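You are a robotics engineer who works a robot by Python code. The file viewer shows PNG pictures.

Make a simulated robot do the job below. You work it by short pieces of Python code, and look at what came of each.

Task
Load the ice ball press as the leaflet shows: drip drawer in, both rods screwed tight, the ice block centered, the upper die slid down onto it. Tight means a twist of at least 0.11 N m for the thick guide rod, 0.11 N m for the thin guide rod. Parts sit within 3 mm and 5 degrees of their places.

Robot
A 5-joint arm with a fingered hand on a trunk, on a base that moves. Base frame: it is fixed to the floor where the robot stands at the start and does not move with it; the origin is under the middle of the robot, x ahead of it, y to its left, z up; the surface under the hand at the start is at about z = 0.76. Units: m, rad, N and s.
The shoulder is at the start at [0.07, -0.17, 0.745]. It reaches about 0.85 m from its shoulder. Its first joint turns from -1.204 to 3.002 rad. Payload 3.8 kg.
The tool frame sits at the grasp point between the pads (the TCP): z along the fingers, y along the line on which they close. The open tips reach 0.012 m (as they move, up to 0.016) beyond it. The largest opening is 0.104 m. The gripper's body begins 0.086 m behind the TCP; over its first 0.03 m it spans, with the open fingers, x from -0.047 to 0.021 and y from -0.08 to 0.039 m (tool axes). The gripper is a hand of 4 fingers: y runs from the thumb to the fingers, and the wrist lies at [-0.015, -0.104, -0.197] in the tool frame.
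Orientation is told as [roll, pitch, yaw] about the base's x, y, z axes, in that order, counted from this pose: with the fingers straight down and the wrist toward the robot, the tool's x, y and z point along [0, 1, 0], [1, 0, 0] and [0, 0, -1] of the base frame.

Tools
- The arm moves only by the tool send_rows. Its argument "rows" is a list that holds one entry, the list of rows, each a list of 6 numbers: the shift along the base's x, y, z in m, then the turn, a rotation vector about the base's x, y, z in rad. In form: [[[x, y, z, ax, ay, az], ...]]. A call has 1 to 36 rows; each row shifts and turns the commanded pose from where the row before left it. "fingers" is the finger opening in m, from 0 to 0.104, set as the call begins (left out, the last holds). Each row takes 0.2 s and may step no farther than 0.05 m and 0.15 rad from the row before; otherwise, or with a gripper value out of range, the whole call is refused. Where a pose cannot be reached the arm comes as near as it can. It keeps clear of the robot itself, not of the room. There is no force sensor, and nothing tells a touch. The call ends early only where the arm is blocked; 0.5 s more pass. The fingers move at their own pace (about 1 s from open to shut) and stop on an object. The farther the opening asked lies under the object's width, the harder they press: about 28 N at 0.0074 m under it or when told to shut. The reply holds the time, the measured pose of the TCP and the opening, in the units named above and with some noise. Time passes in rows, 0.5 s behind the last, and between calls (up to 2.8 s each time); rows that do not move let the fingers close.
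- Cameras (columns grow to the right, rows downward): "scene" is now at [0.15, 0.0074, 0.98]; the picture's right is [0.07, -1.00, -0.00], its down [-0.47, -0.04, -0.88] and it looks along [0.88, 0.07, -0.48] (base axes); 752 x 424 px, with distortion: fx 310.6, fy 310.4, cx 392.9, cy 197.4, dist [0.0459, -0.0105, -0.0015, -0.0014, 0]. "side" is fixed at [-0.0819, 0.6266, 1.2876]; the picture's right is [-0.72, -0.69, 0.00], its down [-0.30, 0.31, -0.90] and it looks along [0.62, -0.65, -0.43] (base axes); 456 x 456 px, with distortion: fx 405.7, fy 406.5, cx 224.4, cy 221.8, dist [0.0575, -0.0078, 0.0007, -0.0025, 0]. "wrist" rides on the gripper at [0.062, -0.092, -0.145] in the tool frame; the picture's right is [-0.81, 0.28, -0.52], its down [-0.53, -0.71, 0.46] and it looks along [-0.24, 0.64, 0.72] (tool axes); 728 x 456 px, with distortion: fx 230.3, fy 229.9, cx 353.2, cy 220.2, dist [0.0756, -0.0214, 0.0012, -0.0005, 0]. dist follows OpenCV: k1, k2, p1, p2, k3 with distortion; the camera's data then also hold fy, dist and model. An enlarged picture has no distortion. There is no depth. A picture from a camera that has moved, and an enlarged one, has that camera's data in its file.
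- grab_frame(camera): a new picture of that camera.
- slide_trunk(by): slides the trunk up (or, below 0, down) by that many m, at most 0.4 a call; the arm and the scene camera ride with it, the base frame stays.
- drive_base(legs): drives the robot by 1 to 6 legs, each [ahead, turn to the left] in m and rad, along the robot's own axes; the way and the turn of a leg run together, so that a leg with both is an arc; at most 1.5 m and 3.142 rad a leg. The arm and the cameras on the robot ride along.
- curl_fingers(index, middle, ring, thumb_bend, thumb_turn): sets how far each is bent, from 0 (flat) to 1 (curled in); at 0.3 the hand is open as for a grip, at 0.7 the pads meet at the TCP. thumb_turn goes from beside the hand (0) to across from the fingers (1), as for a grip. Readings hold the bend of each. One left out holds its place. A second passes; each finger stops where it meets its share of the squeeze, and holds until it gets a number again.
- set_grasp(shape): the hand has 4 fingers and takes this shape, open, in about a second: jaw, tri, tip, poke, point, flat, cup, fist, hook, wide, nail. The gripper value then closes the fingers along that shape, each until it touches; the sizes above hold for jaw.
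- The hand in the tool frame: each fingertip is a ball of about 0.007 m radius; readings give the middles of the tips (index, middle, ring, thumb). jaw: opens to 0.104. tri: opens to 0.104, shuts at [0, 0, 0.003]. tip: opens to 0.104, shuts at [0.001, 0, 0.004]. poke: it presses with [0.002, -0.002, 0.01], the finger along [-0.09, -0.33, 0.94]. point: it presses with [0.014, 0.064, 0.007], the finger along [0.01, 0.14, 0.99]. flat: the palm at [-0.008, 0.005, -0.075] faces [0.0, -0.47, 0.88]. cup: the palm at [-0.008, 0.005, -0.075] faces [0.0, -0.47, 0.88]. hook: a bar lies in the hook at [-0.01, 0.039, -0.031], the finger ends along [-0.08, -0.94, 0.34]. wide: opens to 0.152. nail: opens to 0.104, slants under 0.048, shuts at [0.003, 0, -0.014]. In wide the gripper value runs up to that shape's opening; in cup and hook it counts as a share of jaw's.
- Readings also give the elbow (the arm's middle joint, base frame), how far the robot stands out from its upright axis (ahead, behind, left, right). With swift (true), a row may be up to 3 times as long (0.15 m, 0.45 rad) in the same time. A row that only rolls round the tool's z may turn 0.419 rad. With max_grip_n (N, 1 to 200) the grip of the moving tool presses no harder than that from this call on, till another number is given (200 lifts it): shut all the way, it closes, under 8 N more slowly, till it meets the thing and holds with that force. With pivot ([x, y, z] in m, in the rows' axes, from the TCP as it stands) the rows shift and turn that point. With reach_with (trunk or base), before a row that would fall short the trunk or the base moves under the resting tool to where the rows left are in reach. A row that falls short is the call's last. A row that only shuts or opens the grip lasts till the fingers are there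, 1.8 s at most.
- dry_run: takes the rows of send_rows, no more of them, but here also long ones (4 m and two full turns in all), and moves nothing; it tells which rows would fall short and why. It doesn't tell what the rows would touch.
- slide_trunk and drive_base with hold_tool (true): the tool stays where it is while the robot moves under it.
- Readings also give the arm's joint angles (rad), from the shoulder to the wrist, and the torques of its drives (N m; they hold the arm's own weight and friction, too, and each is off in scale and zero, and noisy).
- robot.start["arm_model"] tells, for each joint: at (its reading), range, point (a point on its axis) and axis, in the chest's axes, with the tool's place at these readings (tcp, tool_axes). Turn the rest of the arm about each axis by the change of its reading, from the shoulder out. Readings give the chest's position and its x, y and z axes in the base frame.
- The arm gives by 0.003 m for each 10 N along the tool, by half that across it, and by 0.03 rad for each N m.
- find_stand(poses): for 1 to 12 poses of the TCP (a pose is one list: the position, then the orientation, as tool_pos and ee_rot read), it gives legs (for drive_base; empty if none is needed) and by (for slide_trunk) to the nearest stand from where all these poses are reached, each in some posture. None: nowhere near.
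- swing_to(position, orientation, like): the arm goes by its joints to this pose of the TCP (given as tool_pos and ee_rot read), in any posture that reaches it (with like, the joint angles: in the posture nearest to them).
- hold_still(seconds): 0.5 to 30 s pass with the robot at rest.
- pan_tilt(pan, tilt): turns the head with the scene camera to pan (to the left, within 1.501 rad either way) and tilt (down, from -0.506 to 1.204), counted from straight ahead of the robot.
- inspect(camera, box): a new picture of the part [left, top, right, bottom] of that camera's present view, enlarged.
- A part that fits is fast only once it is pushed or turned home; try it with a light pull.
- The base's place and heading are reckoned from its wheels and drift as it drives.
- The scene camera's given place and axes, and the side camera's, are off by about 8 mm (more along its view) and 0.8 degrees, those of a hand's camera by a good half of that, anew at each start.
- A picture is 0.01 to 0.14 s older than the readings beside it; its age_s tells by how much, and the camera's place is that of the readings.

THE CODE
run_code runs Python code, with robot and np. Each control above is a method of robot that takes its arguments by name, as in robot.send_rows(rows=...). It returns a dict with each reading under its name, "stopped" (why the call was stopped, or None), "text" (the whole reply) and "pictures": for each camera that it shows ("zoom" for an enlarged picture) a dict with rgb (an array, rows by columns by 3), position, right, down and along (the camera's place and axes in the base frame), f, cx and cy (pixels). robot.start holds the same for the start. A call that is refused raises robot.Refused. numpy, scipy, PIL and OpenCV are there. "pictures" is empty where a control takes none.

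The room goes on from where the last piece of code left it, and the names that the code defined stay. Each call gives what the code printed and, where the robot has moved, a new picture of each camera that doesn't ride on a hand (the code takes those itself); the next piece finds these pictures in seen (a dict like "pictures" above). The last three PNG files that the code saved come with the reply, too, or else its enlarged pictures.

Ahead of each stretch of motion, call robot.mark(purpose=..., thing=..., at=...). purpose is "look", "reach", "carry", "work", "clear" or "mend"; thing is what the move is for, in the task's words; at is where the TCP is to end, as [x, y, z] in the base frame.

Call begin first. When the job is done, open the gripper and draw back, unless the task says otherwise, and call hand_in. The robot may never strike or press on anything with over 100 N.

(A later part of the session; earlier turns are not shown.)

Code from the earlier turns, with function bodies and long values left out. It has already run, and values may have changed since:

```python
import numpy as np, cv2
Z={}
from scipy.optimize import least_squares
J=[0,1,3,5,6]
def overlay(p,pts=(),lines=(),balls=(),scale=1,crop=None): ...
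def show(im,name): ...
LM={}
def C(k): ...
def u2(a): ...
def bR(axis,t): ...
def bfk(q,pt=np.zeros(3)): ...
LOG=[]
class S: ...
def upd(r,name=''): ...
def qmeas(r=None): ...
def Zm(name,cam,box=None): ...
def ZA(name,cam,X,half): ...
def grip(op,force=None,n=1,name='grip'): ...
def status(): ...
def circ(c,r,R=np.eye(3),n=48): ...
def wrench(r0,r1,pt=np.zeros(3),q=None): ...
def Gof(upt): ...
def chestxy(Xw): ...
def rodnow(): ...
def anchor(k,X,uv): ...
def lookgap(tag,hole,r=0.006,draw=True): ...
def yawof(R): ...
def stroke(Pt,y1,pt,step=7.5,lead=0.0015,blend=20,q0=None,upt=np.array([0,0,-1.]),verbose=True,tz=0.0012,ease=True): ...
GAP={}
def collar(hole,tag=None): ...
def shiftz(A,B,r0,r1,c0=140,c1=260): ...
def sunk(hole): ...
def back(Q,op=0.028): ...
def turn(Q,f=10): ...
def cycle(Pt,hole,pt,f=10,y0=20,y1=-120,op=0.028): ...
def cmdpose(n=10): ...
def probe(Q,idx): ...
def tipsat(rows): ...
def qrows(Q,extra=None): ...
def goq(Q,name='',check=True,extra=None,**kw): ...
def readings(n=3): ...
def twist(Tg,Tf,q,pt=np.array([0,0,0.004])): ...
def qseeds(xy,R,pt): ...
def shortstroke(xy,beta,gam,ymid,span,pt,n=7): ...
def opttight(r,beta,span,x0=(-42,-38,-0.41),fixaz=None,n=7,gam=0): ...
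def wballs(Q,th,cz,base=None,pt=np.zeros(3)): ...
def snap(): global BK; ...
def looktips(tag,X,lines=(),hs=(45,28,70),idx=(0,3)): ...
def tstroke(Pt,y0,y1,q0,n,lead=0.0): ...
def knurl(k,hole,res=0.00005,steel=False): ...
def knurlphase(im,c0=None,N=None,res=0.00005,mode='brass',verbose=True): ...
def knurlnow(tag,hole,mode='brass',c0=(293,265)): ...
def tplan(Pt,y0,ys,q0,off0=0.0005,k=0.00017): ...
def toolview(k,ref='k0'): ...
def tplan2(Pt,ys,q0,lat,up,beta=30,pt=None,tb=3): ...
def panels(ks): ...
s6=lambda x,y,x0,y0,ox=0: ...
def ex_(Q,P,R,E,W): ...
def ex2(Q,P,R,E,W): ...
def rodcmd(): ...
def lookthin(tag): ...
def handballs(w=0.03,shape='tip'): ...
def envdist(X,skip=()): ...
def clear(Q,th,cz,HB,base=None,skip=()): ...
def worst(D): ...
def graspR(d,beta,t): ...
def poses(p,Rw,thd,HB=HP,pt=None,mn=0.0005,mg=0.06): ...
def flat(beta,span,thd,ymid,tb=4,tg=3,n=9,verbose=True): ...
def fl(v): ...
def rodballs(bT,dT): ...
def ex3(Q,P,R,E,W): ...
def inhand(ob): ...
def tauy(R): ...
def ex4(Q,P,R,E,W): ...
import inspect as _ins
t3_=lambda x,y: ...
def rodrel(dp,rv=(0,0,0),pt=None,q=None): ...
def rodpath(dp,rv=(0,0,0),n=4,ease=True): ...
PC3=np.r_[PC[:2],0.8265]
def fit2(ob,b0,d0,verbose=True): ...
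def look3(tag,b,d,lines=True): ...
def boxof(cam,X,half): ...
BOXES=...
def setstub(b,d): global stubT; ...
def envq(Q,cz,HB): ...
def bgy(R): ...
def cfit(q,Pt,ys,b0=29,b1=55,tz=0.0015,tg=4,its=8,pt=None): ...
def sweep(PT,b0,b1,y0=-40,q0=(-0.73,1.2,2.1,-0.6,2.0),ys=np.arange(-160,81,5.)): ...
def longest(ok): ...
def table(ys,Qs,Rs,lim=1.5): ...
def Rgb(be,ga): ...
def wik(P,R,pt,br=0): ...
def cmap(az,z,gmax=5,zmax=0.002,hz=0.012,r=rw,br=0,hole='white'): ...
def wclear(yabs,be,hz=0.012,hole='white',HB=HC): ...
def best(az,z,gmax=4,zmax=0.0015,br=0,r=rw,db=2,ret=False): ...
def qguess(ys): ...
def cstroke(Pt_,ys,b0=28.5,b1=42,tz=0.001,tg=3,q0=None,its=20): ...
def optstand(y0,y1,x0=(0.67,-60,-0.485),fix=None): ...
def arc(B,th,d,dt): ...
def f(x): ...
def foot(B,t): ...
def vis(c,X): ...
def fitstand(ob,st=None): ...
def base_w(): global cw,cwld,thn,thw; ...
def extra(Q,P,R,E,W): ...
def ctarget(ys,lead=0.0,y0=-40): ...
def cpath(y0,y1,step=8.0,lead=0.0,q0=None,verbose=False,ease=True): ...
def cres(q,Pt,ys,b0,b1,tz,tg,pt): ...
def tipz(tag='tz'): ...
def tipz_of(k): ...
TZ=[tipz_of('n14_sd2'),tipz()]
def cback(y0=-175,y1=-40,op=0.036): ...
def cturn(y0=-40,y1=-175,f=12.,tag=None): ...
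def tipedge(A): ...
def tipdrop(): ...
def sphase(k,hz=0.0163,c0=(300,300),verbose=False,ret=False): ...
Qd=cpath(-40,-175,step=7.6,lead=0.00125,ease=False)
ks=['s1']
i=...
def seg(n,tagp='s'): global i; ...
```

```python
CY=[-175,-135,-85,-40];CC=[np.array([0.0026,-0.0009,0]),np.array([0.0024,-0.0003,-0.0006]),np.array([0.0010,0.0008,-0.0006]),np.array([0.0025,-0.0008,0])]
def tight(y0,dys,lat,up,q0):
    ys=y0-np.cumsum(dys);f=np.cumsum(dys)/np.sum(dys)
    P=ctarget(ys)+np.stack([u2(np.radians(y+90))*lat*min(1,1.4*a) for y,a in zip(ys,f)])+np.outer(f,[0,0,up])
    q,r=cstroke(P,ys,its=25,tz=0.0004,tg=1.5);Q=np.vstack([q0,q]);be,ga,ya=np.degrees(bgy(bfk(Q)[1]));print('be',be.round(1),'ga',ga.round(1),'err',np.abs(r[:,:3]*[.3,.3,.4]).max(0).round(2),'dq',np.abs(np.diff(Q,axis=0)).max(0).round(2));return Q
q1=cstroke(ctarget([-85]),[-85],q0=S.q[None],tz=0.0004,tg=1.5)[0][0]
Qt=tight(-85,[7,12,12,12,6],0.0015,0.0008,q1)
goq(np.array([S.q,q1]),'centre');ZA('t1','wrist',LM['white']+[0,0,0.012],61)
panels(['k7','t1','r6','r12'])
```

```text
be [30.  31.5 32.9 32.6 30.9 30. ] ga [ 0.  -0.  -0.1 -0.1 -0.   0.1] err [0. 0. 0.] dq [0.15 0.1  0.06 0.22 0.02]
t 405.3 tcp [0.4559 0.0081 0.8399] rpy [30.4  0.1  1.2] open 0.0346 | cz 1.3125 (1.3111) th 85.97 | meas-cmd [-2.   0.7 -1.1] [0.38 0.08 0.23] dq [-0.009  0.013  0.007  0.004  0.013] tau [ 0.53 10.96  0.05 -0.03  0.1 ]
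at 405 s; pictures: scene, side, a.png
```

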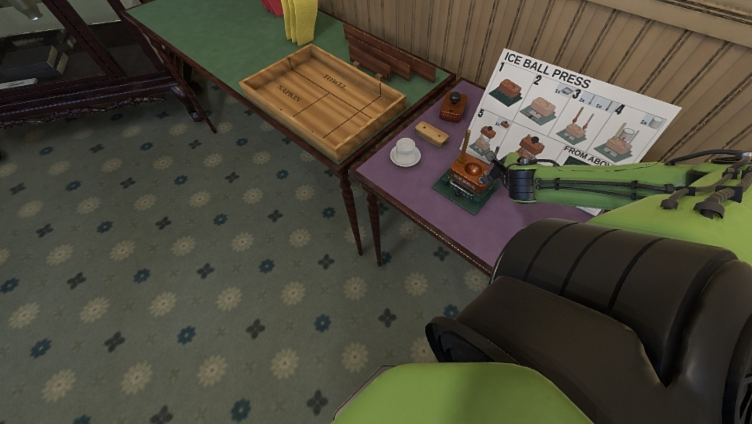

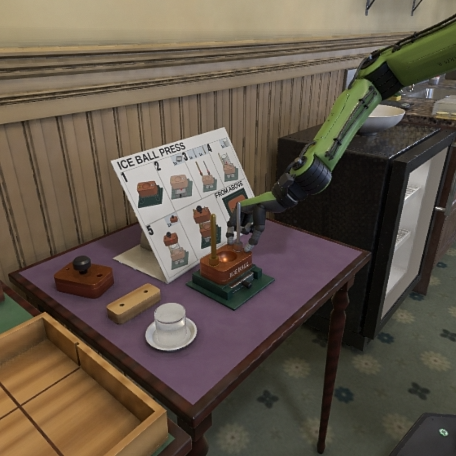

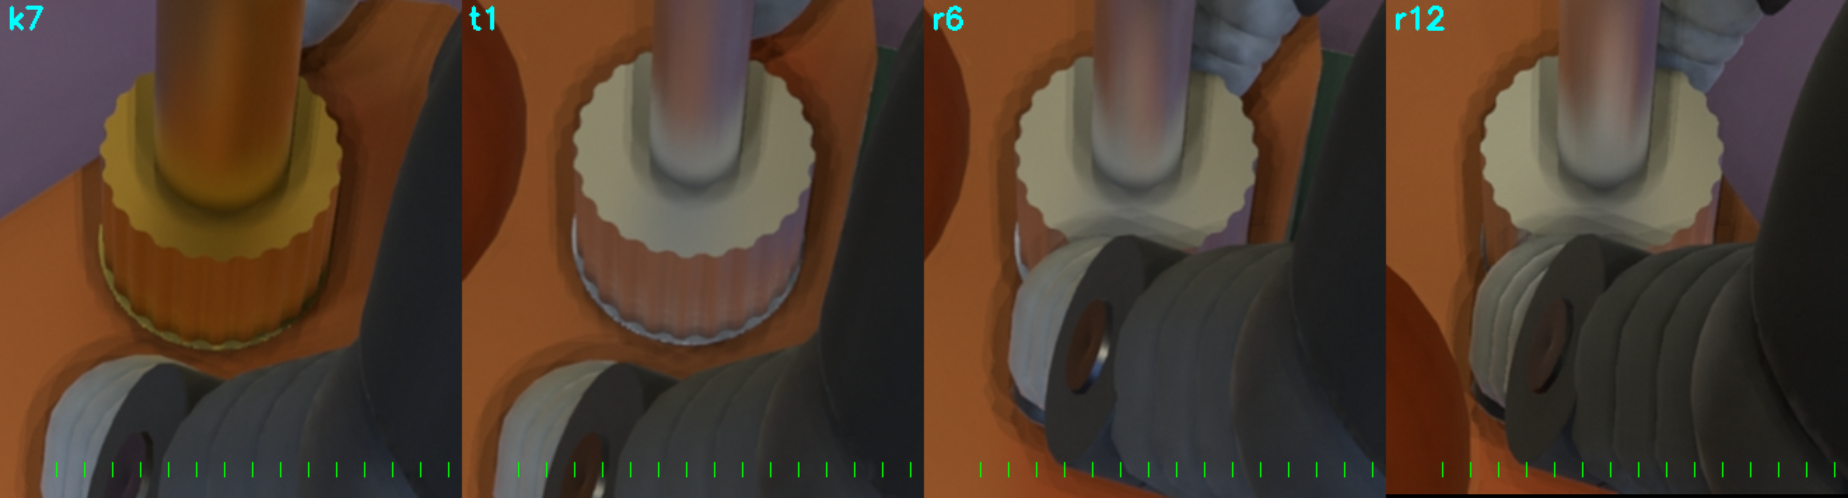

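```python
robot.mark(purpose='work',thing='thin guide rod, tighten',at=[0.4627,0.0043,0.841])
def wp(k):
    ZA(k,'wrist',LM['white']+[0,0,0.012],61);t=np.array(S.r['fingertips']);print('  ',k,'tips',t[[0,3]].ravel(),'diff %.1f'%((t[0,0]-t[3,0])*1e3),'phase %.1f'%sphase(k,0.016),'tau',np.array(S.r['joint torques'])[J]);return t
upd(robot.send_rows(rows=[[[0.]*6]],fingers=0.0,max_grip_n=200.),'grip');wp('t2')
goq(Qt,'twist',swift=True);t=wp('t3');Tg=[np.array(S.r['joint torques'])[J]]
upd(robot.hold_still(seconds=0.5),'still');t=wp('t4');Tg.append(np.array(S.r['joint torques'])[J])
panels(['t1','t2','t3','t4'])
```

```text
t2 tips [ 0.0004  0.015   0.0041  0.0009 -0.0138  0.0031] diff -0.5 phase 3.2 tau [ 1.55 10.73  0.75  0.    0.08]
t 408.3 tcp [0.457  0.0145 0.8408] rpy [ 30.    0.6 -47.6] open 0.0109 | cz 1.3125 (1.3111) th 85.97 | meas-cmd [-2.   6.5 -1. ] [0.37 0.3  0.47] dq [ 0.008 -0.002  0.007  0.001 -0.008] tau [ 1.42 10.58  1.53 -0.84  0.18]
   t3 tips [ 0.0016  0.0149  0.0051 -0.0085 -0.0096  0.0001] diff 10.1 phase 13.5 tau [ 1.42 10.58  1.53 -0.84  0.18]
Traceback (most recent call last):
  File "code203", line 7, in <module>
    upd(robot.hold_still(seconds=0.5),'still');t=wp('t4');Tg.append(np.array(S.r['joint torques'])[J])
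                                                 ~~^^^^^^
  File "code203", line 4, in wp
    ZA(k,'wrist',LM['white']+[0,0,0.012],61);t=np.array(S.r['fingertips']);print('  ',k,'tips',t[[0,3]].ravel(),'diff %.1f'%((t[0,0]-t[3,0])*1e3),'phase %.1f'%sphase(k,0.016),'tau',np.array(S.r['joint torques'])[J]);return t
                                                                                                                                                               ~~~~~~^^^^^^^^^
  File "code197", line 13, in sphase
    ph=knurlphase(fake,best[1],N=24,mode='steel',verbose=verbose)
  File "code98", line 7, in knurlphase
    mx=(c[0]+np.outer(np.sin(a),rr)).astype(np.float32);my=(c[1]-np.outer(np.cos(a),rr)).astype(np.float32)   # clockwise from the top
        ~^^^
IndexError: too many indices for array: array is 0-dimensional, but 1 were indexed
at 409 s; pictures: scene, side, 1340_zoom.png, 1344_zoom.png, 1347_zoom.png
```

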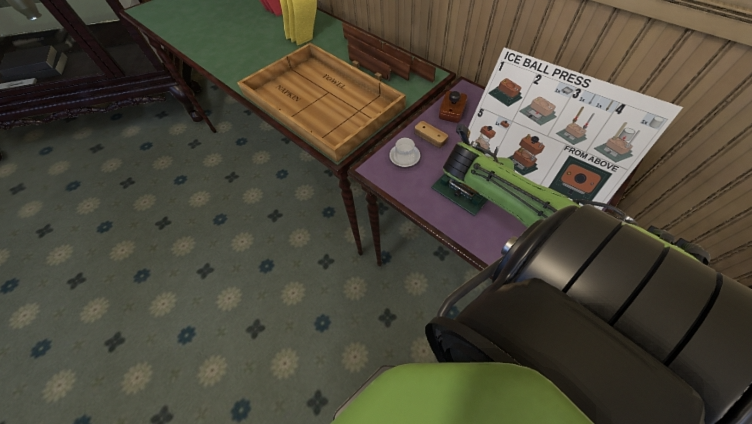

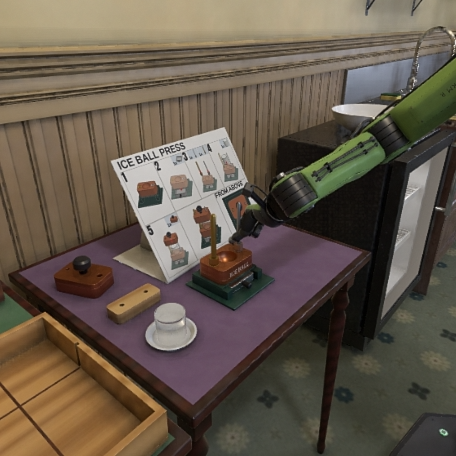

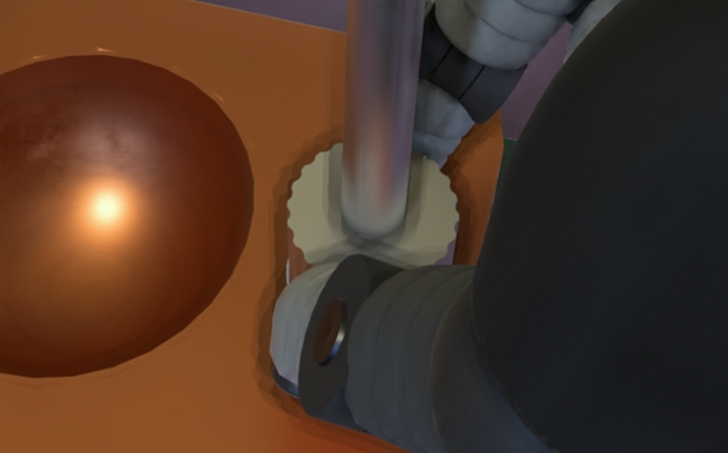

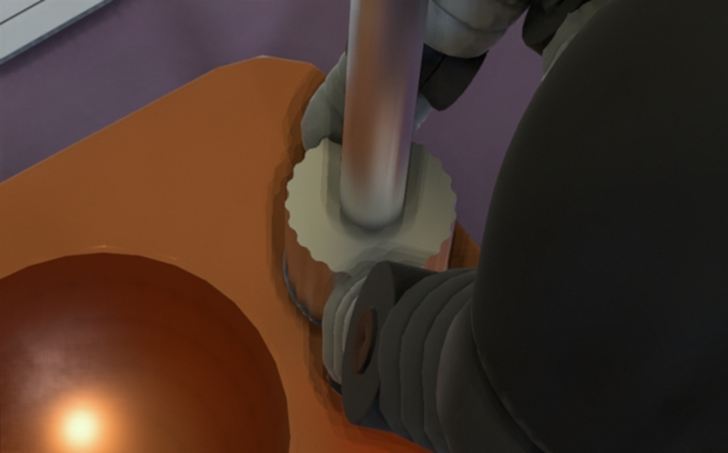

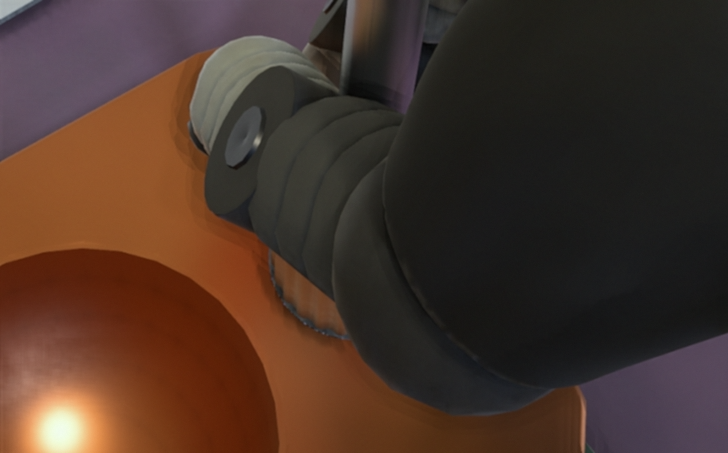

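```python
print(S.r['fingertips'],S.r['bend'],S.r['opening'],np.array(S.r['joint torques'])[J]);status()
ZA('t5','wrist',LM['white']+[0,0,0.012],70);ZA('t5_sd','side',LM['white']+[0,0,0.02],25)
show(cv2.resize(Z['t5']['rgb'],None,fx=2,fy=2),'a.png');show(cv2.resize(Z['t5_sd']['rgb'],None,fx=2,fy=2),'b.png')
V=[toolview(k)[100:456,230:560].copy() for k in ['k8','k9','k10','t2','t3']];show(cv2.resize(np.hstack(V),None,fx=1.15,fy=1.15),'c.png')
```

```text
[[0.0014, 0.0082, 0.0034], [-0.0083, -0.0023, -0.0592], [-0.025, -0.0044, -0.0661], [0.0114, 0.0024, -0.0039]] [0.7, 1.0, 1.0, 0.77, 0.96] 0.0107 [ 1.54  7.53  3.53 -1.58 -0.07]
t 408.8 tcp [0.4648 0.0118 0.8392] rpy [ 30.    0.2 -47.8] open 0.0107 | cz 1.3125 (1.3105) th 85.97 | meas-cmd [ 5.7  3.8 -2.6] [0.07 0.03 0.24] dq [ 0.01   0.003 -0.005  0.001 -0.008] tau [ 1.54  7.53  3.53 -1.58 -0.07]
at 409 s; pictures: a.png, b.png, c.png
```

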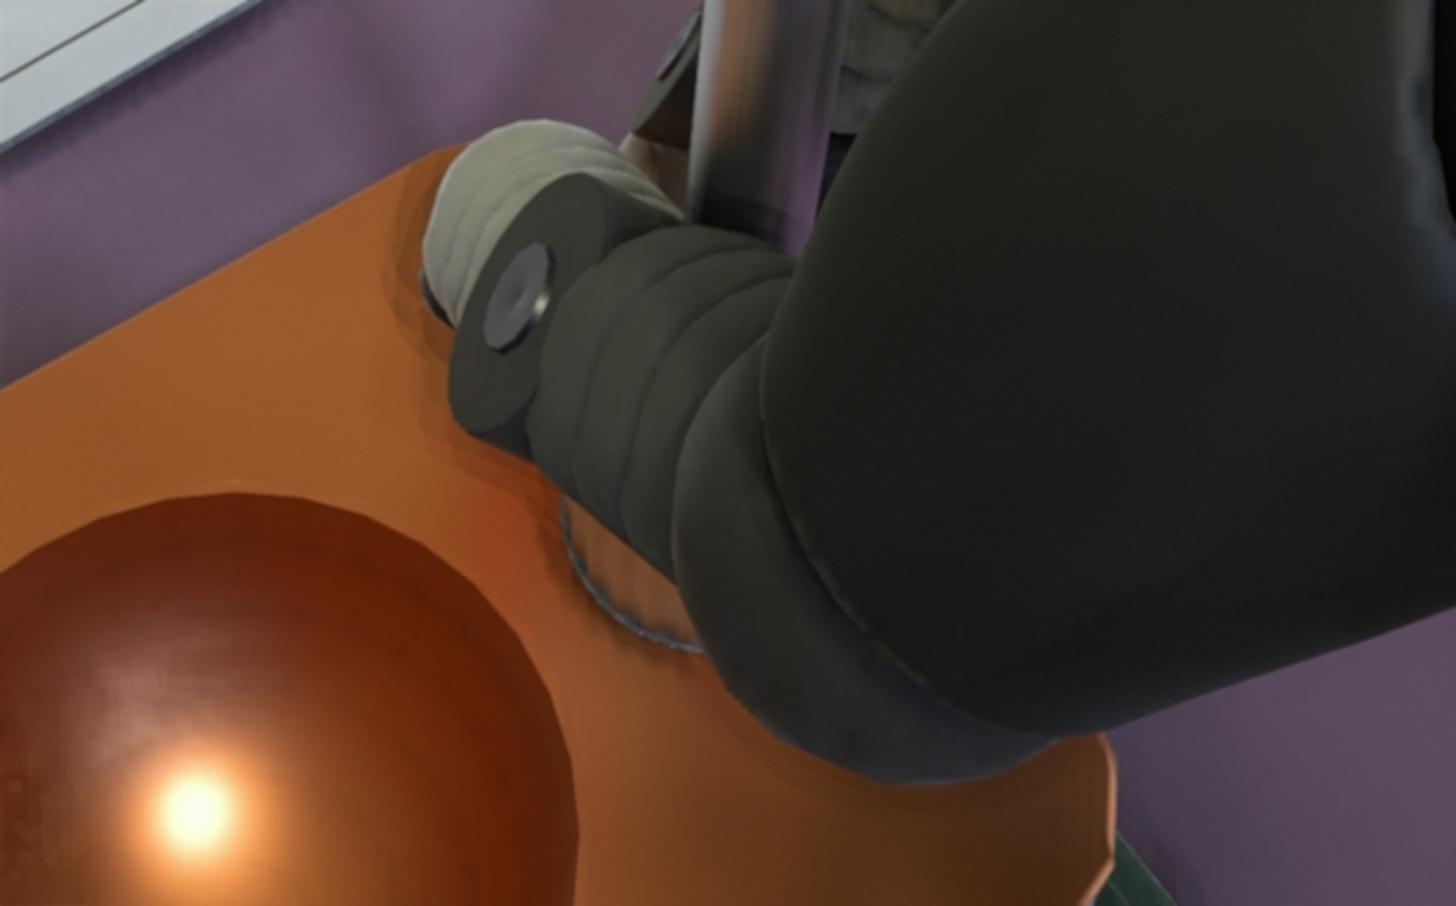

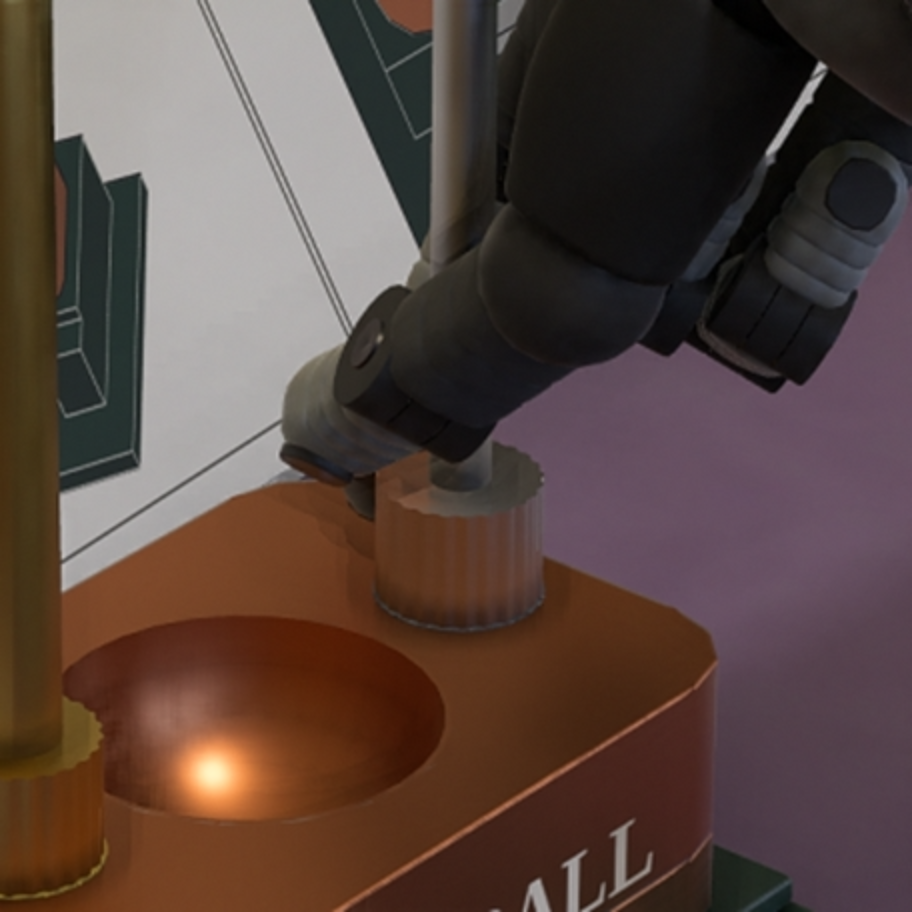

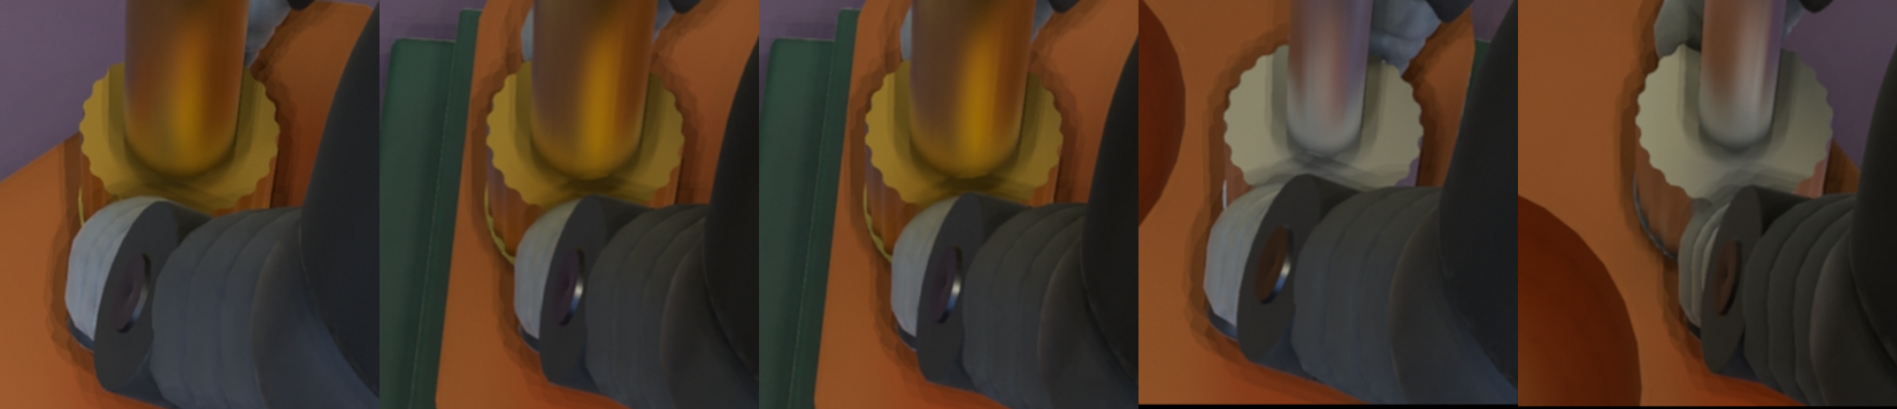

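```python
robot.mark(purpose='clear',thing='thin guide rod',at=[0.4627,0.0043,0.841])
grip(0.038)
Tf=readings(2);print(Tf)
ZA('t6','wrist',LM['white']+[0,0,0.012],61);print('phase',sphase('t6',0.016,verbose=True))
T3=np.array([[1.42,10.58,1.53,-0.84,0.18]]);twist(T3,Tf,S.q)
panels(['t2','t3','t6'])
Zm('t6_sd','side',BOXES['sd']);show(overlay(C('t6_sd'),lines=[circ(LM['white'],0.0109),circ(PC3,0.0248)],scale=2),'b.png')
```

```text
t 410.3 tcp [0.4579 0.0101 0.8414] rpy [ 30.2   0.2 -47.8] open 0.0367 | cz 1.3125 (1.3098) th 85.97 | meas-cmd [-1.2  2.1 -0.4] [ 0.19 -0.09  0.19] dq [ 0.001  0.002  0.009 -0.004 -0.001] tau [ 3.37 11.46  2.14 -0.11  0.06]
   tips [[0.0006, 0.0261, 0.0035], [-0.0096, -0.0036, -0.0469], [-0.0252, -0.007, -0.0555], [-0.0006, -0.0277, 0.0021]] [0.54, 0.94, 0.95, 0.56, 1.0]
[[ 3.37 11.46  2.14 -0.11  0.06]
 [ 3.43 11.53  2.26 -0.15  0.05]
 [ 3.61 11.32  2.3  -0.17  0.08]]
centre [327.4 266.5] r 10.52 mm used 245 N 24 amp 4.2 phase cw 13.3 of 15.0
phase 13.286699202798875
dtau [-2.05 -0.86 -0.7  -0.7   0.12] force (tool) [-2.6  1.  -0.6] moment [-0.001 -0.006 -0.273] sd of twist 0.063 res [-0.66  0.12  0.11  0.01  0.  ]
at 411 s; pictures: scene, side, a.png, b.png
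```

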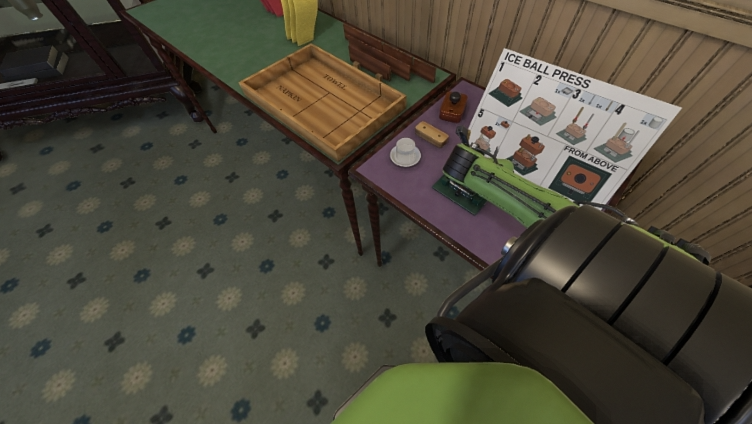

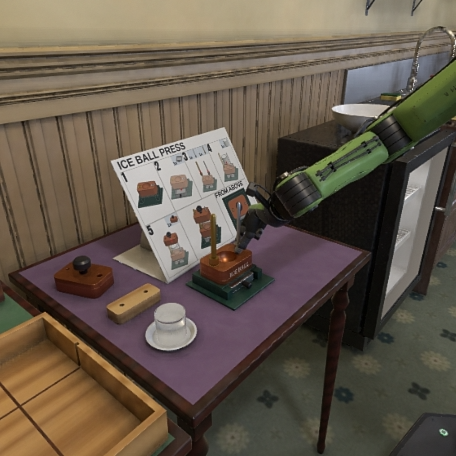

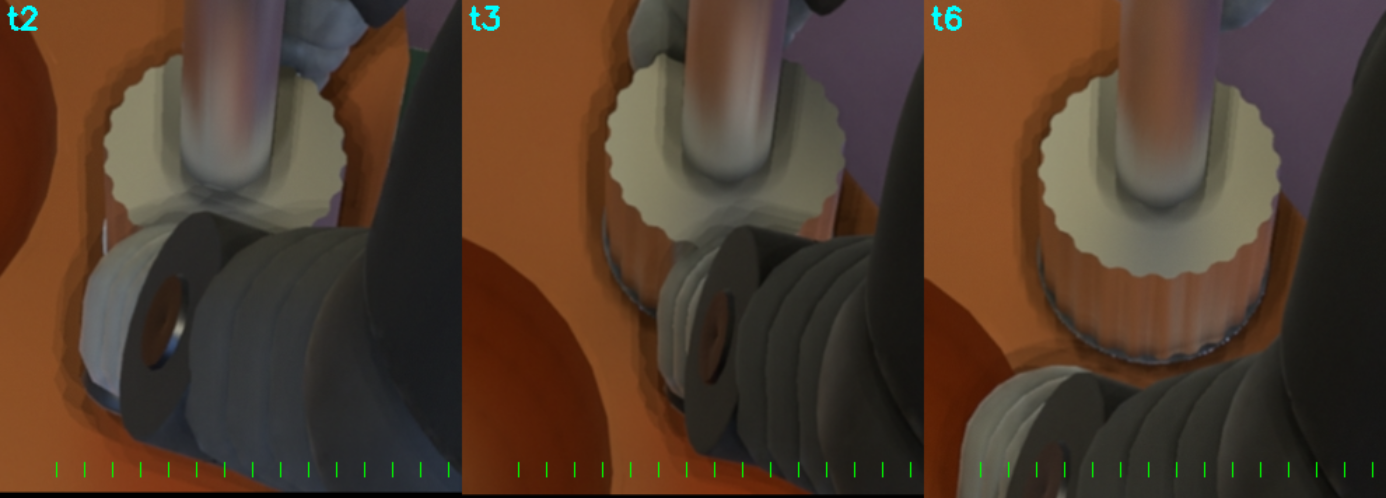

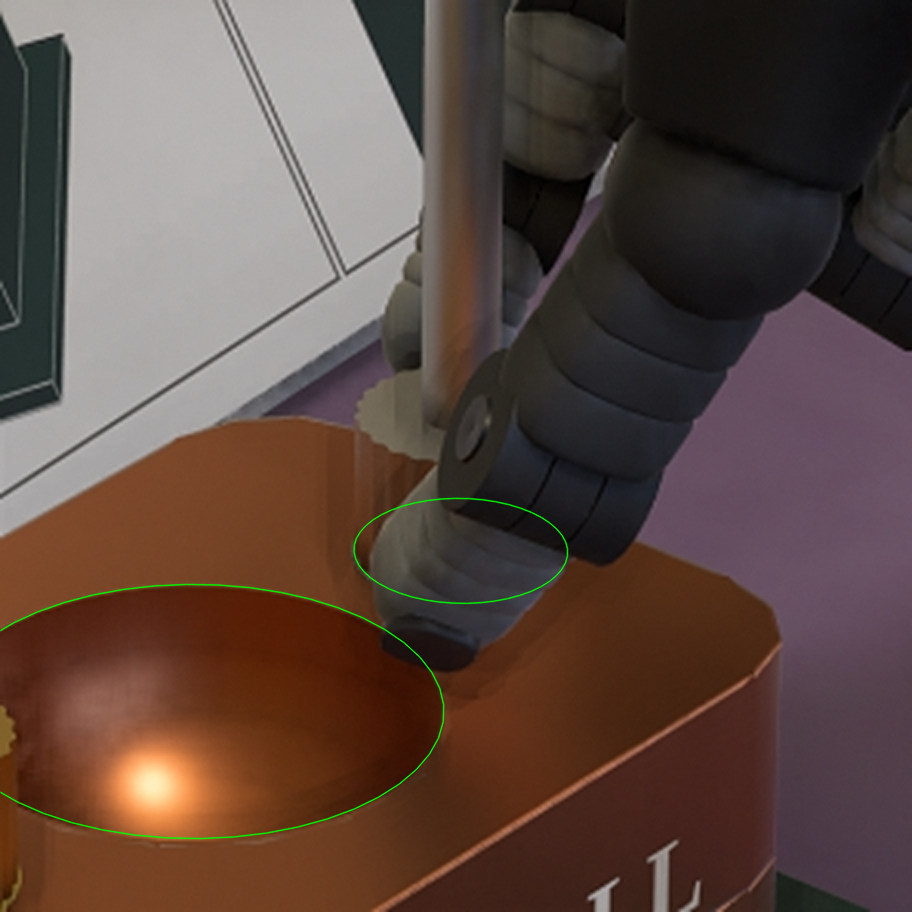

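```python
rows_=[(n,r) for n,r in LOG if r['clock']>292]
Qm=np.array([qmeas(r) for n,r in rows_]);Tm=np.array([np.array(r['joint torques'])[J] for n,r in rows_]);ck=np.array([r['clock'] for n,r in rows_]);op=np.array([r['opening'] for n,r in rows_])
P,R,Jm,E,W=bfk(Qm,np.array([0,0,0.004]))
# hand's weight: torque on joints 4 and 5 is linear in the first moment about the wrist
def gterm(j):
    ax=Jm[:,3:,j];return np.stack([np.einsum('ni,ni->n',ax,np.cross(R[:,:,k],[0,0,1.])) for k in range(3)],1)
free=(op>0.03)
A4=np.c_[gterm(3),np.ones(len(ck))];A5=np.c_[gterm(4),np.ones(len(ck))]
ysr=np.degrees(bgy(R)[2])
c4=np.linalg.solve(A4[free].T@A4[free]+1e-3*np.eye(4),A4[free].T@Tm[free,3]);c5=np.linalg.solve(A5[free].T@A5[free]+1e-2*np.eye(4),A5[free].T@Tm[free,4])
r4=Tm[:,3]-A4@c4;r5=Tm[:,4]-A5@c5
for k,(n,r) in enumerate(rows_):
    xh=np.cross(R[k][:,1],[0,0,-1.]);xh=xh/np.linalg.norm(xh);Jt=Jm[k].T
    A=np.array([[Jt[3,:3]@R[k][:,0],Jt[3,5]],[Jt[4,:3]@R[k][:,0],Jt[4,5]]])
    print('%-7s %.1f yaw %4.0f open %.3f r4 %5.2f r5 %5.2f'%(n,ck[k],ysr[k],op[k],r4[k],r5[k]),'| J4',(R[k].T@Jt[3,:3]).round(2),round(Jt[3,5],2),'J5',(R[k].T@Jt[4,:3]).round(3),round(Jt[4,5],2),'|',np.linalg.solve(A,[r4[k],r5[k]]).round(2))
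```

```text
over_thin 292.8 yaw  -40 open 0.035 r4 -0.05 r5 -0.03 | J4 [ 0.2  -0.09  0.03] 0.72 J5 [ 0.038  0.012 -0.009] -0.67 | [-0.36  0.03]
trunk   294.2 yaw  -40 open 0.035 r4 -0.01 r5 -0.01 | J4 [ 0.2  -0.09  0.03] 0.72 J5 [ 0.038  0.012 -0.009] -0.67 | [-0.11  0.01]
centre  295.4 yaw  -40 open 0.035 r4  0.02 r5  0.02 | J4 [ 0.2  -0.09  0.03] 0.72 J5 [ 0.038  0.012 -0.009] -0.67 | [ 0.15 -0.02]
trunk   296.9 yaw  -40 open 0.035 r4 -0.08 r5 -0.02 | J4 [ 0.2  -0.1   0.03] 0.72 J5 [ 0.038  0.012 -0.009] -0.67 | [-0.44  0.01]
centre  297.4 yaw  -40 open 0.035 r4  0.09 r5 -0.00 | J4 [ 0.2  -0.1   0.03] 0.72 J5 [ 0.038  0.012 -0.009] -0.67 | [0.35 0.02]
grip    298.9 yaw  -40 open 0.015 r4  0.22 r5  0.03 | J4 [ 0.2  -0.1   0.03] 0.72 J5 [ 0.038  0.012 -0.009] -0.67 | [1.02 0.02]
stroke  301.4 yaw -107 open 0.013 r4 -0.23 r5  0.03 | J4 [ 0.12 -0.17  0.08] 0.73 J5 [ 0.038  0.012 -0.009] -0.67 | [-1.19 -0.11]
stroke  303.6 yaw -175 open 0.012 r4 -0.30 r5  0.11 | J4 [ 0.06 -0.2   0.1 ] 0.59 J5 [ 0.038  0.012 -0.009] -0.72 | [-2.39 -0.27]
back    309.0 yaw  -40 open 0.036 r4  0.02 r5 -0.04 | J4 [ 0.2  -0.1   0.03] 0.72 J5 [ 0.038  0.012 -0.009] -0.66 | [-0.07  0.05]
grip    310.7 yaw  -40 open 0.016 r4  0.27 r5  0.08 | J4 [ 0.2  -0.1   0.03] 0.72 J5 [ 0.038  0.012 -0.009] -0.67 | [ 1.46 -0.03]
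stroke  314.9 yaw -175 open 0.014 r4 -0.77 r5  0.14 | J4 [ 0.06 -0.2   0.1 ] 0.59 J5 [ 0.038  0.012 -0.009] -0.72 | [-7.56 -0.58]
back    320.4 yaw  -40 open 0.037 r4 -0.07 r5  0.06 | J4 [ 0.2  -0.09  0.03] 0.72 J5 [ 0.038  0.012 -0.009] -0.66 | [-0.01 -0.1 ]
grip    322.1 yaw  -40 open 0.019 r4  0.09 r5 -0.02 | J4 [ 0.2  -0.09  0.03] 0.72 J5 [ 0.038  0.012 -0.009] -0.66 | [0.29 0.04]
stroke  326.3 yaw -175 open 0.018 r4 -0.64 r5  0.16 | J4 [ 0.06 -0.2   0.1 ] 0.59 J5 [ 0.038  0.012 -0.009] -0.72 | [-5.95 -0.53]
back    331.7 yaw  -40 open 0.035 r4  0.03 r5 -0.02 | J4 [ 0.2  -0.09  0.03] 0.72 J5 [ 0.038  0.012 -0.009] -0.66 | [0.02 0.04]
grip    333.2 yaw  -40 open 0.013 r4  0.28 r5  0.07 | J4 [ 0.2  -0.09  0.03] 0.72 J5 [ 0.038  0.012 -0.009] -0.66 | [ 1.46 -0.02]
stroke  337.5 yaw -175 open 0.013 r4 -0.93 r5  0.15 | J4 [ 0.06 -0.2   0.1 ] 0.59 J5 [ 0.038  0.012 -0.009] -0.72 | [-9.45 -0.7 ]
back    343.0 yaw  -40 open 0.035 r4 -0.06 r5  0.01 | J4 [ 0.2  -0.09  0.03] 0.72 J5 [ 0.038  0.012 -0.009] -0.66 | [-0.21 -0.02]
grip    344.5 yaw  -40 open 0.016 r4  0.48 r5  0.04 | J4 [ 0.2  -0.1   0.03] 0.72 J5 [ 0.038  0.012 -0.009] -0.66 | [2.15 0.07]
stroke  348.8 yaw -175 open 0.015 r4 -0.21 r5  0.26 | J4 [ 0.06 -0.2   0.1 ] 0.59 J5 [ 0.038  0.012 -0.009] -0.72 | [-0.07 -0.36]
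back    354.2 yaw  -40 open 0.036 r4  0.02 r5 -0.06 | J4 [ 0.2  -0.09  0.03] 0.72 J5 [ 0.038  0.012 -0.009] -0.66 | [-0.16  0.07]
grip    355.5 yaw  -40 open 0.016 r4  0.16 r5 -0.00 | J4 [ 0.2  -0.09  0.03] 0.72 J5 [ 0.038  0.012 -0.009] -0.66 | [0.65 0.04]
stroke  359.8 yaw -175 open 0.014 r4 -0.48 r5  0.22 | J4 [ 0.06 -0.2   0.1 ] 0.59 J5 [ 0.038  0.012 -0.009] -0.72 | [-3.54 -0.49]
back    365.5 yaw  -40 open 0.037 r4 -0.06 r5  0.03 | J4 [ 0.2  -0.09  0.03] 0.72 J5 [ 0.038  0.012 -0.009] -0.66 | [-0.08 -0.06]
grip    367.4 yaw  -40 open 0.017 r4  0.32 r5  0.02 | J4 [ 0.2  -0.09  0.03] 0.72 J5 [ 0.038  0.012 -0.009] -0.66 | [1.4  0.06]
stroke  371.7 yaw -175 open 0.015 r4  0.10 r5  0.22 | J4 [ 0.06 -0.2   0.1 ] 0.59 J5 [ 0.038  0.012 -0.009] -0.72 | [ 3.18 -0.13]
back    377.2 yaw  -40 open 0.035 r4  0.05 r5  0.03 | J4 [ 0.2  -0.09  0.03] 0.72 J5 [ 0.038  0.012 -0.009] -0.66 | [ 0.37 -0.03]
grip    378.9 yaw  -40 open 0.020 r4 -0.01 r5  0.06 | J4 [ 0.2  -0.09  0.03] 0.72 J5 [ 0.038  0.012 -0.009] -0.66 | [ 0.25 -0.08]
stroke  380.8 yaw  -85 open 0.018 r4 -0.37 r5  0.10 | J4 [ 0.12 -0.17  0.08] 0.7 J5 [ 0.038  0.012 -0.009] -0.69 | [-1.63 -0.24]
stroke  381.8 yaw -107 open 0.018 r4 -0.12 r5  0.08 | J4 [ 0.12 -0.17  0.08] 0.73 J5 [ 0.038  0.012 -0.009] -0.67 | [-0.19 -0.13]
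stroke  382.8 yaw -130 open 0.018 r4  0.02 r5  0.01 | J4 [ 0.12 -0.17  0.08] 0.71 J5 [ 0.038  0.012 -0.009] -0.69 | [ 0.2  -0.01]
stroke  383.7 yaw -152 open 0.018 r4 -0.46 r5  0.13 | J4 [ 0.09 -0.19  0.09] 0.66 J5 [ 0.038  0.012 -0.009] -0.71 | [-2.7  -0.32]
stroke  384.6 yaw -175 open 0.018 r4 -0.39 r5  0.16 | J4 [ 0.06 -0.2   0.1 ] 0.59 J5 [ 0.038  0.012 -0.009] -0.72 | [-2.94 -0.37]
back    390.3 yaw  -40 open 0.035 r4  0.10 r5  0.03 | J4 [ 0.2  -0.09  0.03] 0.72 J5 [ 0.038  0.012 -0.009] -0.66 | [ 0.58 -0.02]
grip    391.8 yaw  -40 open 0.016 r4  0.13 r5  0.03 | J4 [ 0.2  -0.1   0.03] 0.72 J5 [ 0.038  0.012 -0.009] -0.66 | [ 0.7  -0.01]
stroke  392.9 yaw  -62 open 0.014 r4  0.19 r5  0.04 | J4 [ 0.14 -0.16  0.07] 0.67 J5 [ 0.038  0.012 -0.009] -0.74 | [1.27 0.01]
stroke  393.7 yaw  -77 open 0.015 r4 -0.00 r5 -0.06 | J4 [ 0.13 -0.17  0.08] 0.69 J5 [ 0.038  0.012 -0.009] -0.71 | [-0.4   0.07]
stroke  394.7 yaw -100 open 0.014 r4  0.14 r5 -0.07 | J4 [ 0.12 -0.17  0.08] 0.73 J5 [ 0.038  0.012 -0.009] -0.67 | [0.38 0.13]
stroke  395.6 yaw -115 open 0.014 r4 -0.19 r5 -0.06 | J4 [ 0.12 -0.17  0.08] 0.73 J5 [ 0.038  0.012 -0.009] -0.67 | [-1.55  0.  ]
stroke  397.3 yaw -129 open 0.013 r4 -0.38 r5  0.16 | J4 [ 0.12 -0.17  0.08] 0.71 J5 [ 0.038  0.012 -0.009] -0.69 | [-1.34 -0.31]
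stroke  398.2 yaw -144 open 0.013 r4  0.17 r5  0.23 | J4 [ 0.11 -0.18  0.09] 0.68 J5 [ 0.038  0.012 -0.009] -0.71 | [ 2.74 -0.17]
stroke  399.0 yaw -160 open 0.013 r4  0.53 r5  0.36 | J4 [ 0.09 -0.19  0.09] 0.64 J5 [ 0.038  0.012 -0.009] -0.72 | [ 7.11 -0.12]
stroke  399.7 yaw -175 open 0.013 r4  0.39 r5  0.32 | J4 [ 0.06 -0.2   0.1 ] 0.59 J5 [ 0.038  0.012 -0.009] -0.72 | [ 7.34 -0.06]
back    404.0 yaw  -85 open 0.035 r4 -0.01 r5  0.00 | J4 [ 0.12 -0.17  0.08] 0.7 J5 [ 0.038  0.012 -0.009] -0.69 | [-0.06 -0.01]
centre  405.3 yaw  -85 open 0.035 r4  0.08 r5  0.02 | J4 [ 0.12 -0.17  0.08] 0.71 J5 [ 0.038  0.012 -0.009] -0.69 | [ 0.62 -0.  ]
grip    406.8 yaw  -85 open 0.012 r4  0.10 r5  0.00 | J4 [ 0.12 -0.17  0.08] 0.71 J5 [ 0.038  0.012 -0.009] -0.69 | [0.67 0.03]
twist   408.3 yaw -133 open 0.011 r4 -0.73 r5  0.10 | J4 [ 0.12 -0.17  0.08] 0.7 J5 [ 0.038  0.012 -0.009] -0.7 | [-3.92 -0.36]
still   408.8 yaw -134 open 0.011 r4 -1.46 r5 -0.15 | J4 [ 0.12 -0.17  0.08] 0.7 J5 [ 0.038  0.012 -0.009] -0.69 | [-10.1   -0.34]
grip    410.3 yaw -134 open 0.037 r4  0.01 r5 -0.02 | J4 [ 0.12 -0.17  0.08] 0.7 J5 [ 0.038  0.012 -0.009] -0.69 | [-0.02  0.02]
still   410.8 yaw -134 open 0.037 r4 -0.03 r5 -0.03 | J4 [ 0.12 -0.17  0.08] 0.7 J5 [ 0.038  0.012 -0.009] -0.69 | [-0.33  0.02]
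still   411.3 yaw -134 open 0.037 r4 -0.05 r5  0.00 | J4 [ 0.12 -0.17  0.08] 0.7 J5 [ 0.038  0.012 -0.009] -0.69 | [-0.27 -0.02]
at 411 s; pictures: none, as the robot has not moved
```

```python
allr=[(n,r) for n,r in LOG if 'joint torques' in r]
Qa=np.array([qmeas(r) for n,r in allr]);Ta=np.array([np.array(r['joint torques'])[J] for n,r in allr]);cka=np.array([r['clock'] for n,r in allr]);opa=np.array([r['opening'] for n,r in allr]);na=[n for n,r in allr]
def frames(q):
    R1=bR([0,-1,0],q[:,0]);R2=R1@bR([-1,0,0],q[:,1]);R3=R2@bR([0,-1,0],q[:,2]);R4=R3@bR([0,-1,0],q[:,3]);return R1,R2,R3,R4,R4@bR([0,0,-1],q[:,4])
def greg(q):
    Fr=frames(q);ax=bfk(q)[2][:,3:,:];A=np.zeros((len(q),5,15))
    for l in range(5):
        for k in range(3):
            m=np.cross(Fr[l][:,:,k],[0,0,1.])
            for j in range(l+1):A[:,j,3*l+k]=np.einsum('ni,ni->n',ax[:,:,j],m)
    return A
Aa=greg(Qa);fr=(opa>0.024)
print(fr.sum(),len(fr))
def gm(x,A): return (A@x[:15])*np.r_[x[15],1,x[16:19]]+x[19:24]
sg=np.array([0.5,0.4,0.25,0.07,0.03])
sG=least_squares(lambda x:np.r_[((gm(x,Aa[fr])-Ta[fr])/sg).ravel(),x[:15]*0.01,(x[15:19]-1)/0.08],np.r_[np.zeros(15),np.ones(4),np.zeros(5)],loss='soft_l1');xg=sG.x
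Rr=(Ta-gm(xg,Aa))/np.r_[xg[15],1,xg[16:19]];print(xg.round(2));print('sd',1.48*np.median(np.abs(Rr[fr]),0));print(np.corrcoef(np.clip(Rr[fr],-3*sg,3*sg).T).round(2))
sg2=1.48*np.median(np.abs(Rr[fr]),0)
Pa,Ra,Ja,_,_=bfk(Qa,np.array([0,0,0.004]))
def est(k):
    A=Ja[k].T/sg2[:,None];pri=np.diag(1/np.array([20,20,20,0.03,0.03,2]));N=A.T@A+pri@pri;x=np.linalg.solve(N,A.T@(Rr[k]/sg2));return Ra[k].T@x[:3],x[5],np.sqrt(np.linalg.inv(N)[5,5])
for k in range(len(cka)):
    if (199<cka[k]<226 or cka[k]>298) and not (na[k]=='back'):
        F,m,s_=est(k);t=np.array(allr[k][1]['fingertips']);print('%-7s %.1f yaw %4.0f open %.3f diff %4.1f'%(na[k],cka[k],np.degrees(bgy(Ra[k:k+1])[2][0]),opa[k],(t[0,0]-t[3,0])*1e3),'F',F.round(1),'twist %.2f +- %.2f'%(-m,s_))
```

```text
74 185
[  0.63  -0.    -0.03   0.64  -0.   -14.1   -0.76  -0.01  -4.79  -0.01  -0.01  -0.46   0.07   0.09  -0.46   1.09   1.     1.     1.    -1.16  -0.01  -0.92   0.02   0.06]
sd [0.374  0.4344 0.199  0.0604 0.0368]
[[ 1.   -0.06 -0.09  0.08 -0.01]
 [-0.06  1.   -0.06  0.26  0.48]
 [-0.09 -0.06  1.   -0.48 -0.13]
 [ 0.08  0.26 -0.48  1.    0.22]
 [-0.01  0.48 -0.13  0.22  1.  ]]
trunk   199.8 yaw  -12 open 0.038 diff -0.4 F [-0.5  0.2  2. ] twist -0.06 +- 0.06
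grip    201.3 yaw  -12 open 0.014 diff  1.0 F [ 1.7 -5.5 -7.9] twist 0.02 +- 0.06
twist   203.1 yaw  -38 open 0.014 diff  2.3 F [0.2 0.5 3. ] twist 0.10 +- 0.07
twist   203.8 yaw  -47 open 0.013 diff  0.9 F [ 4.8 -1.1 -0.6] twist 0.03 +- 0.07
still   204.3 yaw  -47 open 0.013 diff  1.9 F [ 6.1 -1.3  3.5] twist 0.20 +- 0.07
still   204.8 yaw  -47 open 0.013 diff  2.8 F [ 6.3 -0.3  5.7] twist 0.08 +- 0.07
grip    206.1 yaw  -47 open 0.038 diff  0.4 F [0.  0.1 2.3] twist 0.10 +- 0.07
still   206.6 yaw  -47 open 0.039 diff  0.4 F [-0.1 -0.3 -0.2] twist 0.00 +- 0.07
still   207.1 yaw  -47 open 0.039 diff  0.4 F [-0.1 -0.5 -2.4] twist -0.04 +- 0.07
centre  207.8 yaw  -47 open 0.039 diff  0.4 F [0.3 0.7 3.4] twist 0.05 +- 0.07
grip    209.7 yaw  -47 open 0.015 diff  1.5 F [-2.6  0.2 -2.3] twist 0.04 +- 0.07
twist   210.8 yaw  -60 open 0.015 diff  2.2 F [-4.5  0.3 -0.7] twist -0.02 +- 0.07
still   211.3 yaw  -61 open 0.015 diff  2.2 F [-3.5 -0.8  0.1] twist 0.02 +- 0.06
still   211.8 yaw  -61 open 0.015 diff  3.6 F [-2.6 -0.8  0.1] twist 0.11 +- 0.07
still   212.3 yaw  -61 open 0.014 diff  2.0 F [-2.4 -0.9 -0.1] twist 0.14 +- 0.07
still   212.8 yaw  -61 open 0.014 diff  2.0 F [-1.8 -0.1 -1.1] twist 0.12 +- 0.06
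still   213.3 yaw  -61 open 0.014 diff  2.0 F [-1.6  0.2 -0.6] twist 0.17 +- 0.06
grip    214.7 yaw  -61 open 0.034 diff  1.0 F [ 0.1 -0.3  0. ] twist 0.03 +- 0.06
still   215.2 yaw  -61 open 0.034 diff  1.0 F [-0.2 -0.3 -0.2] twist 0.02 +- 0.06
still   215.7 yaw  -61 open 0.034 diff  1.0 F [-0.2 -1.4 -1.5] twist 0.09 +- 0.06
still   216.2 yaw  -61 open 0.034 diff  1.0 F [ 0.  -0.2  0.4] twist 0.04 +- 0.06
grip    219.5 yaw  -13 open 0.018 diff  3.9 F [0.8 0.9 0.7] twist 0.02 +- 0.06
twist   220.9 yaw  -62 open 0.014 diff  8.1 F [-1.2 -2.2  3.1] twist 0.13 +- 0.07
still   221.4 yaw  -62 open 0.014 diff  8.1 F [-0.2 -2.1  3.1] twist 0.25 +- 0.07
still   221.9 yaw  -62 open 0.014 diff  5.4 F [ 1.2 -2.2  1.2] twist 0.23 +- 0.07
still   222.4 yaw  -62 open 0.014 diff  3.8 F [ 1.2 -2.2  2.9] twist 0.25 +- 0.07
still   222.9 yaw  -62 open 0.016 diff -15.7 F [-3.  -4.7 -5. ] twist 0.30 +- 0.07
still   223.5 yaw  -62 open 0.012 diff -6.4 F [-11.4  -1.4  -7.4] twist 0.20 +- 0.07
still   224.0 yaw  -62 open 0.008 diff -9.4 F [-12.9  -2.2  -0.7] twist 0.19 +- 0.07
grip    225.5 yaw  -62 open 0.042 diff -0.3 F [-0.4 -0.8  0.7] twist 0.02 +- 0.06
grip    298.9 yaw  -40 open 0.015 diff  0.0 F [ 0.4 -1.7 -0.5] twist 0.04 +- 0.06
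stroke  301.4 yaw -107 open 0.013 diff  0.0 F [-0.8 -1.2 -2.7] twist 0.11 +- 0.07
stroke  303.6 yaw -175 open 0.012 diff  0.6 F [0.3 1.3 0.1] twist 0.11 +- 0.07
grip    310.7 yaw  -40 open 0.016 diff  1.2 F [ 1.1 -1.4 -2. ] twist 0.05 +- 0.06
stroke  314.9 yaw -175 open 0.014 diff -0.5 F [ 0.7  3.4 -0.6] twist 0.11 +- 0.07
grip    322.1 yaw  -40 open 0.019 diff  1.5 F [0.3 0.  0.1] twist -0.03 +- 0.06
stroke  326.3 yaw -175 open 0.018 diff  1.7 F [ 1.   2.5 -1.3] twist 0.11 +- 0.07
grip    333.2 yaw  -40 open 0.013 diff  0.4 F [ 1.4 -0.3 -0.4] twist 0.03 +- 0.06
stroke  337.5 yaw -175 open 0.013 diff -0.4 F [ 0.2  3.6 -1.4] twist 0.13 +- 0.07
grip    344.5 yaw  -40 open 0.016 diff  0.9 F [ 1.9 -0.5  0.8] twist -0.02 +- 0.06
stroke  348.8 yaw -175 open 0.015 diff  0.8 F [4.7 2.2 0.5] twist 0.09 +- 0.07
grip    355.5 yaw  -40 open 0.016 diff  0.7 F [ 0.3 -0.9  0.2] twist 0.00 +- 0.06
stroke  359.8 yaw -175 open 0.014 diff  0.9 F [ 2.2  1.6 -1.8] twist 0.15 +- 0.07
grip    367.4 yaw  -40 open 0.017 diff  0.1 F [ 1.  -0.6  1.3] twist 0.00 +- 0.06
stroke  371.7 yaw -175 open 0.015 diff  0.8 F [4.  0.5 0.8] twist 0.12 +- 0.07
grip    378.9 yaw  -40 open 0.020 diff -0.7 F [0.7 1.7 0. ] twist 0.04 +- 0.06
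stroke  380.8 yaw  -85 open 0.018 diff  0.6 F [ 1.   1.2 -2.8] twist 0.05 +- 0.07
stroke  381.8 yaw -107 open 0.018 diff  0.2 F [ 0.5  0.4 -1. ] twist 0.07 +- 0.07
stroke  382.8 yaw -130 open 0.018 diff  0.4 F [1.2 0.9 0.4] twist -0.04 +- 0.07
stroke  383.7 yaw -152 open 0.018 diff  0.4 F [ 0.9  2.1 -0.4] twist 0.11 +- 0.07
stroke  384.6 yaw -175 open 0.018 diff  1.1 F [ 1.7  1.9 -0.2] twist 0.11 +- 0.07
grip    391.8 yaw  -40 open 0.016 diff  0.7 F [0.7 1.1 2.9] twist 0.04 +- 0.06
stroke  392.9 yaw  -62 open 0.014 diff  3.4 F [  0.3  -6.8 -12.6] twist 0.00 +- 0.06
stroke  393.7 yaw  -77 open 0.015 diff -0.2 F [-0.5 -1.8 -2.6] twist -0.03 +- 0.07
stroke  394.7 yaw -100 open 0.014 diff -0.2 F [ 0.2 -0.2  0.6] twist -0.08 +- 0.07
stroke  395.6 yaw -115 open 0.014 diff  1.1 F [-2.2 -1.1 -0.8] twist 0.06 +- 0.07
stroke  397.3 yaw -129 open 0.013 diff  1.1 F [ 1.8  2.5 -0.7] twist 0.11 +- 0.07
stroke  398.2 yaw -144 open 0.013 diff  1.7 F [4.6 2.  1.9] twist 0.10 +- 0.07
stroke  399.0 yaw -160 open 0.013 diff  1.7 F [7.2 1.5 3.7] twist 0.16 +- 0.07
stroke  399.7 yaw -175 open 0.013 diff  1.7 F [6.7 1.7 4.5] twist 0.14 +- 0.07
centre  405.3 yaw  -85 open 0.035 diff -0.7 F [0.5 0.6 1.9] twist 0.03 +- 0.07
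grip    406.8 yaw  -85 open 0.012 diff -0.5 F [ 1.1 -0.9 -1.8] twist -0.02 +- 0.07
twist   408.3 yaw -133 open 0.011 diff 10.1 F [-2.4  1.  -1. ] twist 0.24 +- 0.07
still   408.8 yaw -134 open 0.011 diff -10.0 F [ -9.1  -3.9 -10.5] twist 0.23 +- 0.07
grip    410.3 yaw -134 open 0.037 diff  1.2 F [0.4 0.2 0. ] twist -0.04 +- 0.07
still   410.8 yaw -134 open 0.037 diff  1.2 F [ 0.3  0.2 -0.7] twist -0.06 +- 0.07
still   411.3 yaw -134 open 0.037 diff  1.2 F [ 0.2 -0.1 -0.8] twist 0.01 +- 0.07
at 411 s; pictures: none, as the robot has not moved
```

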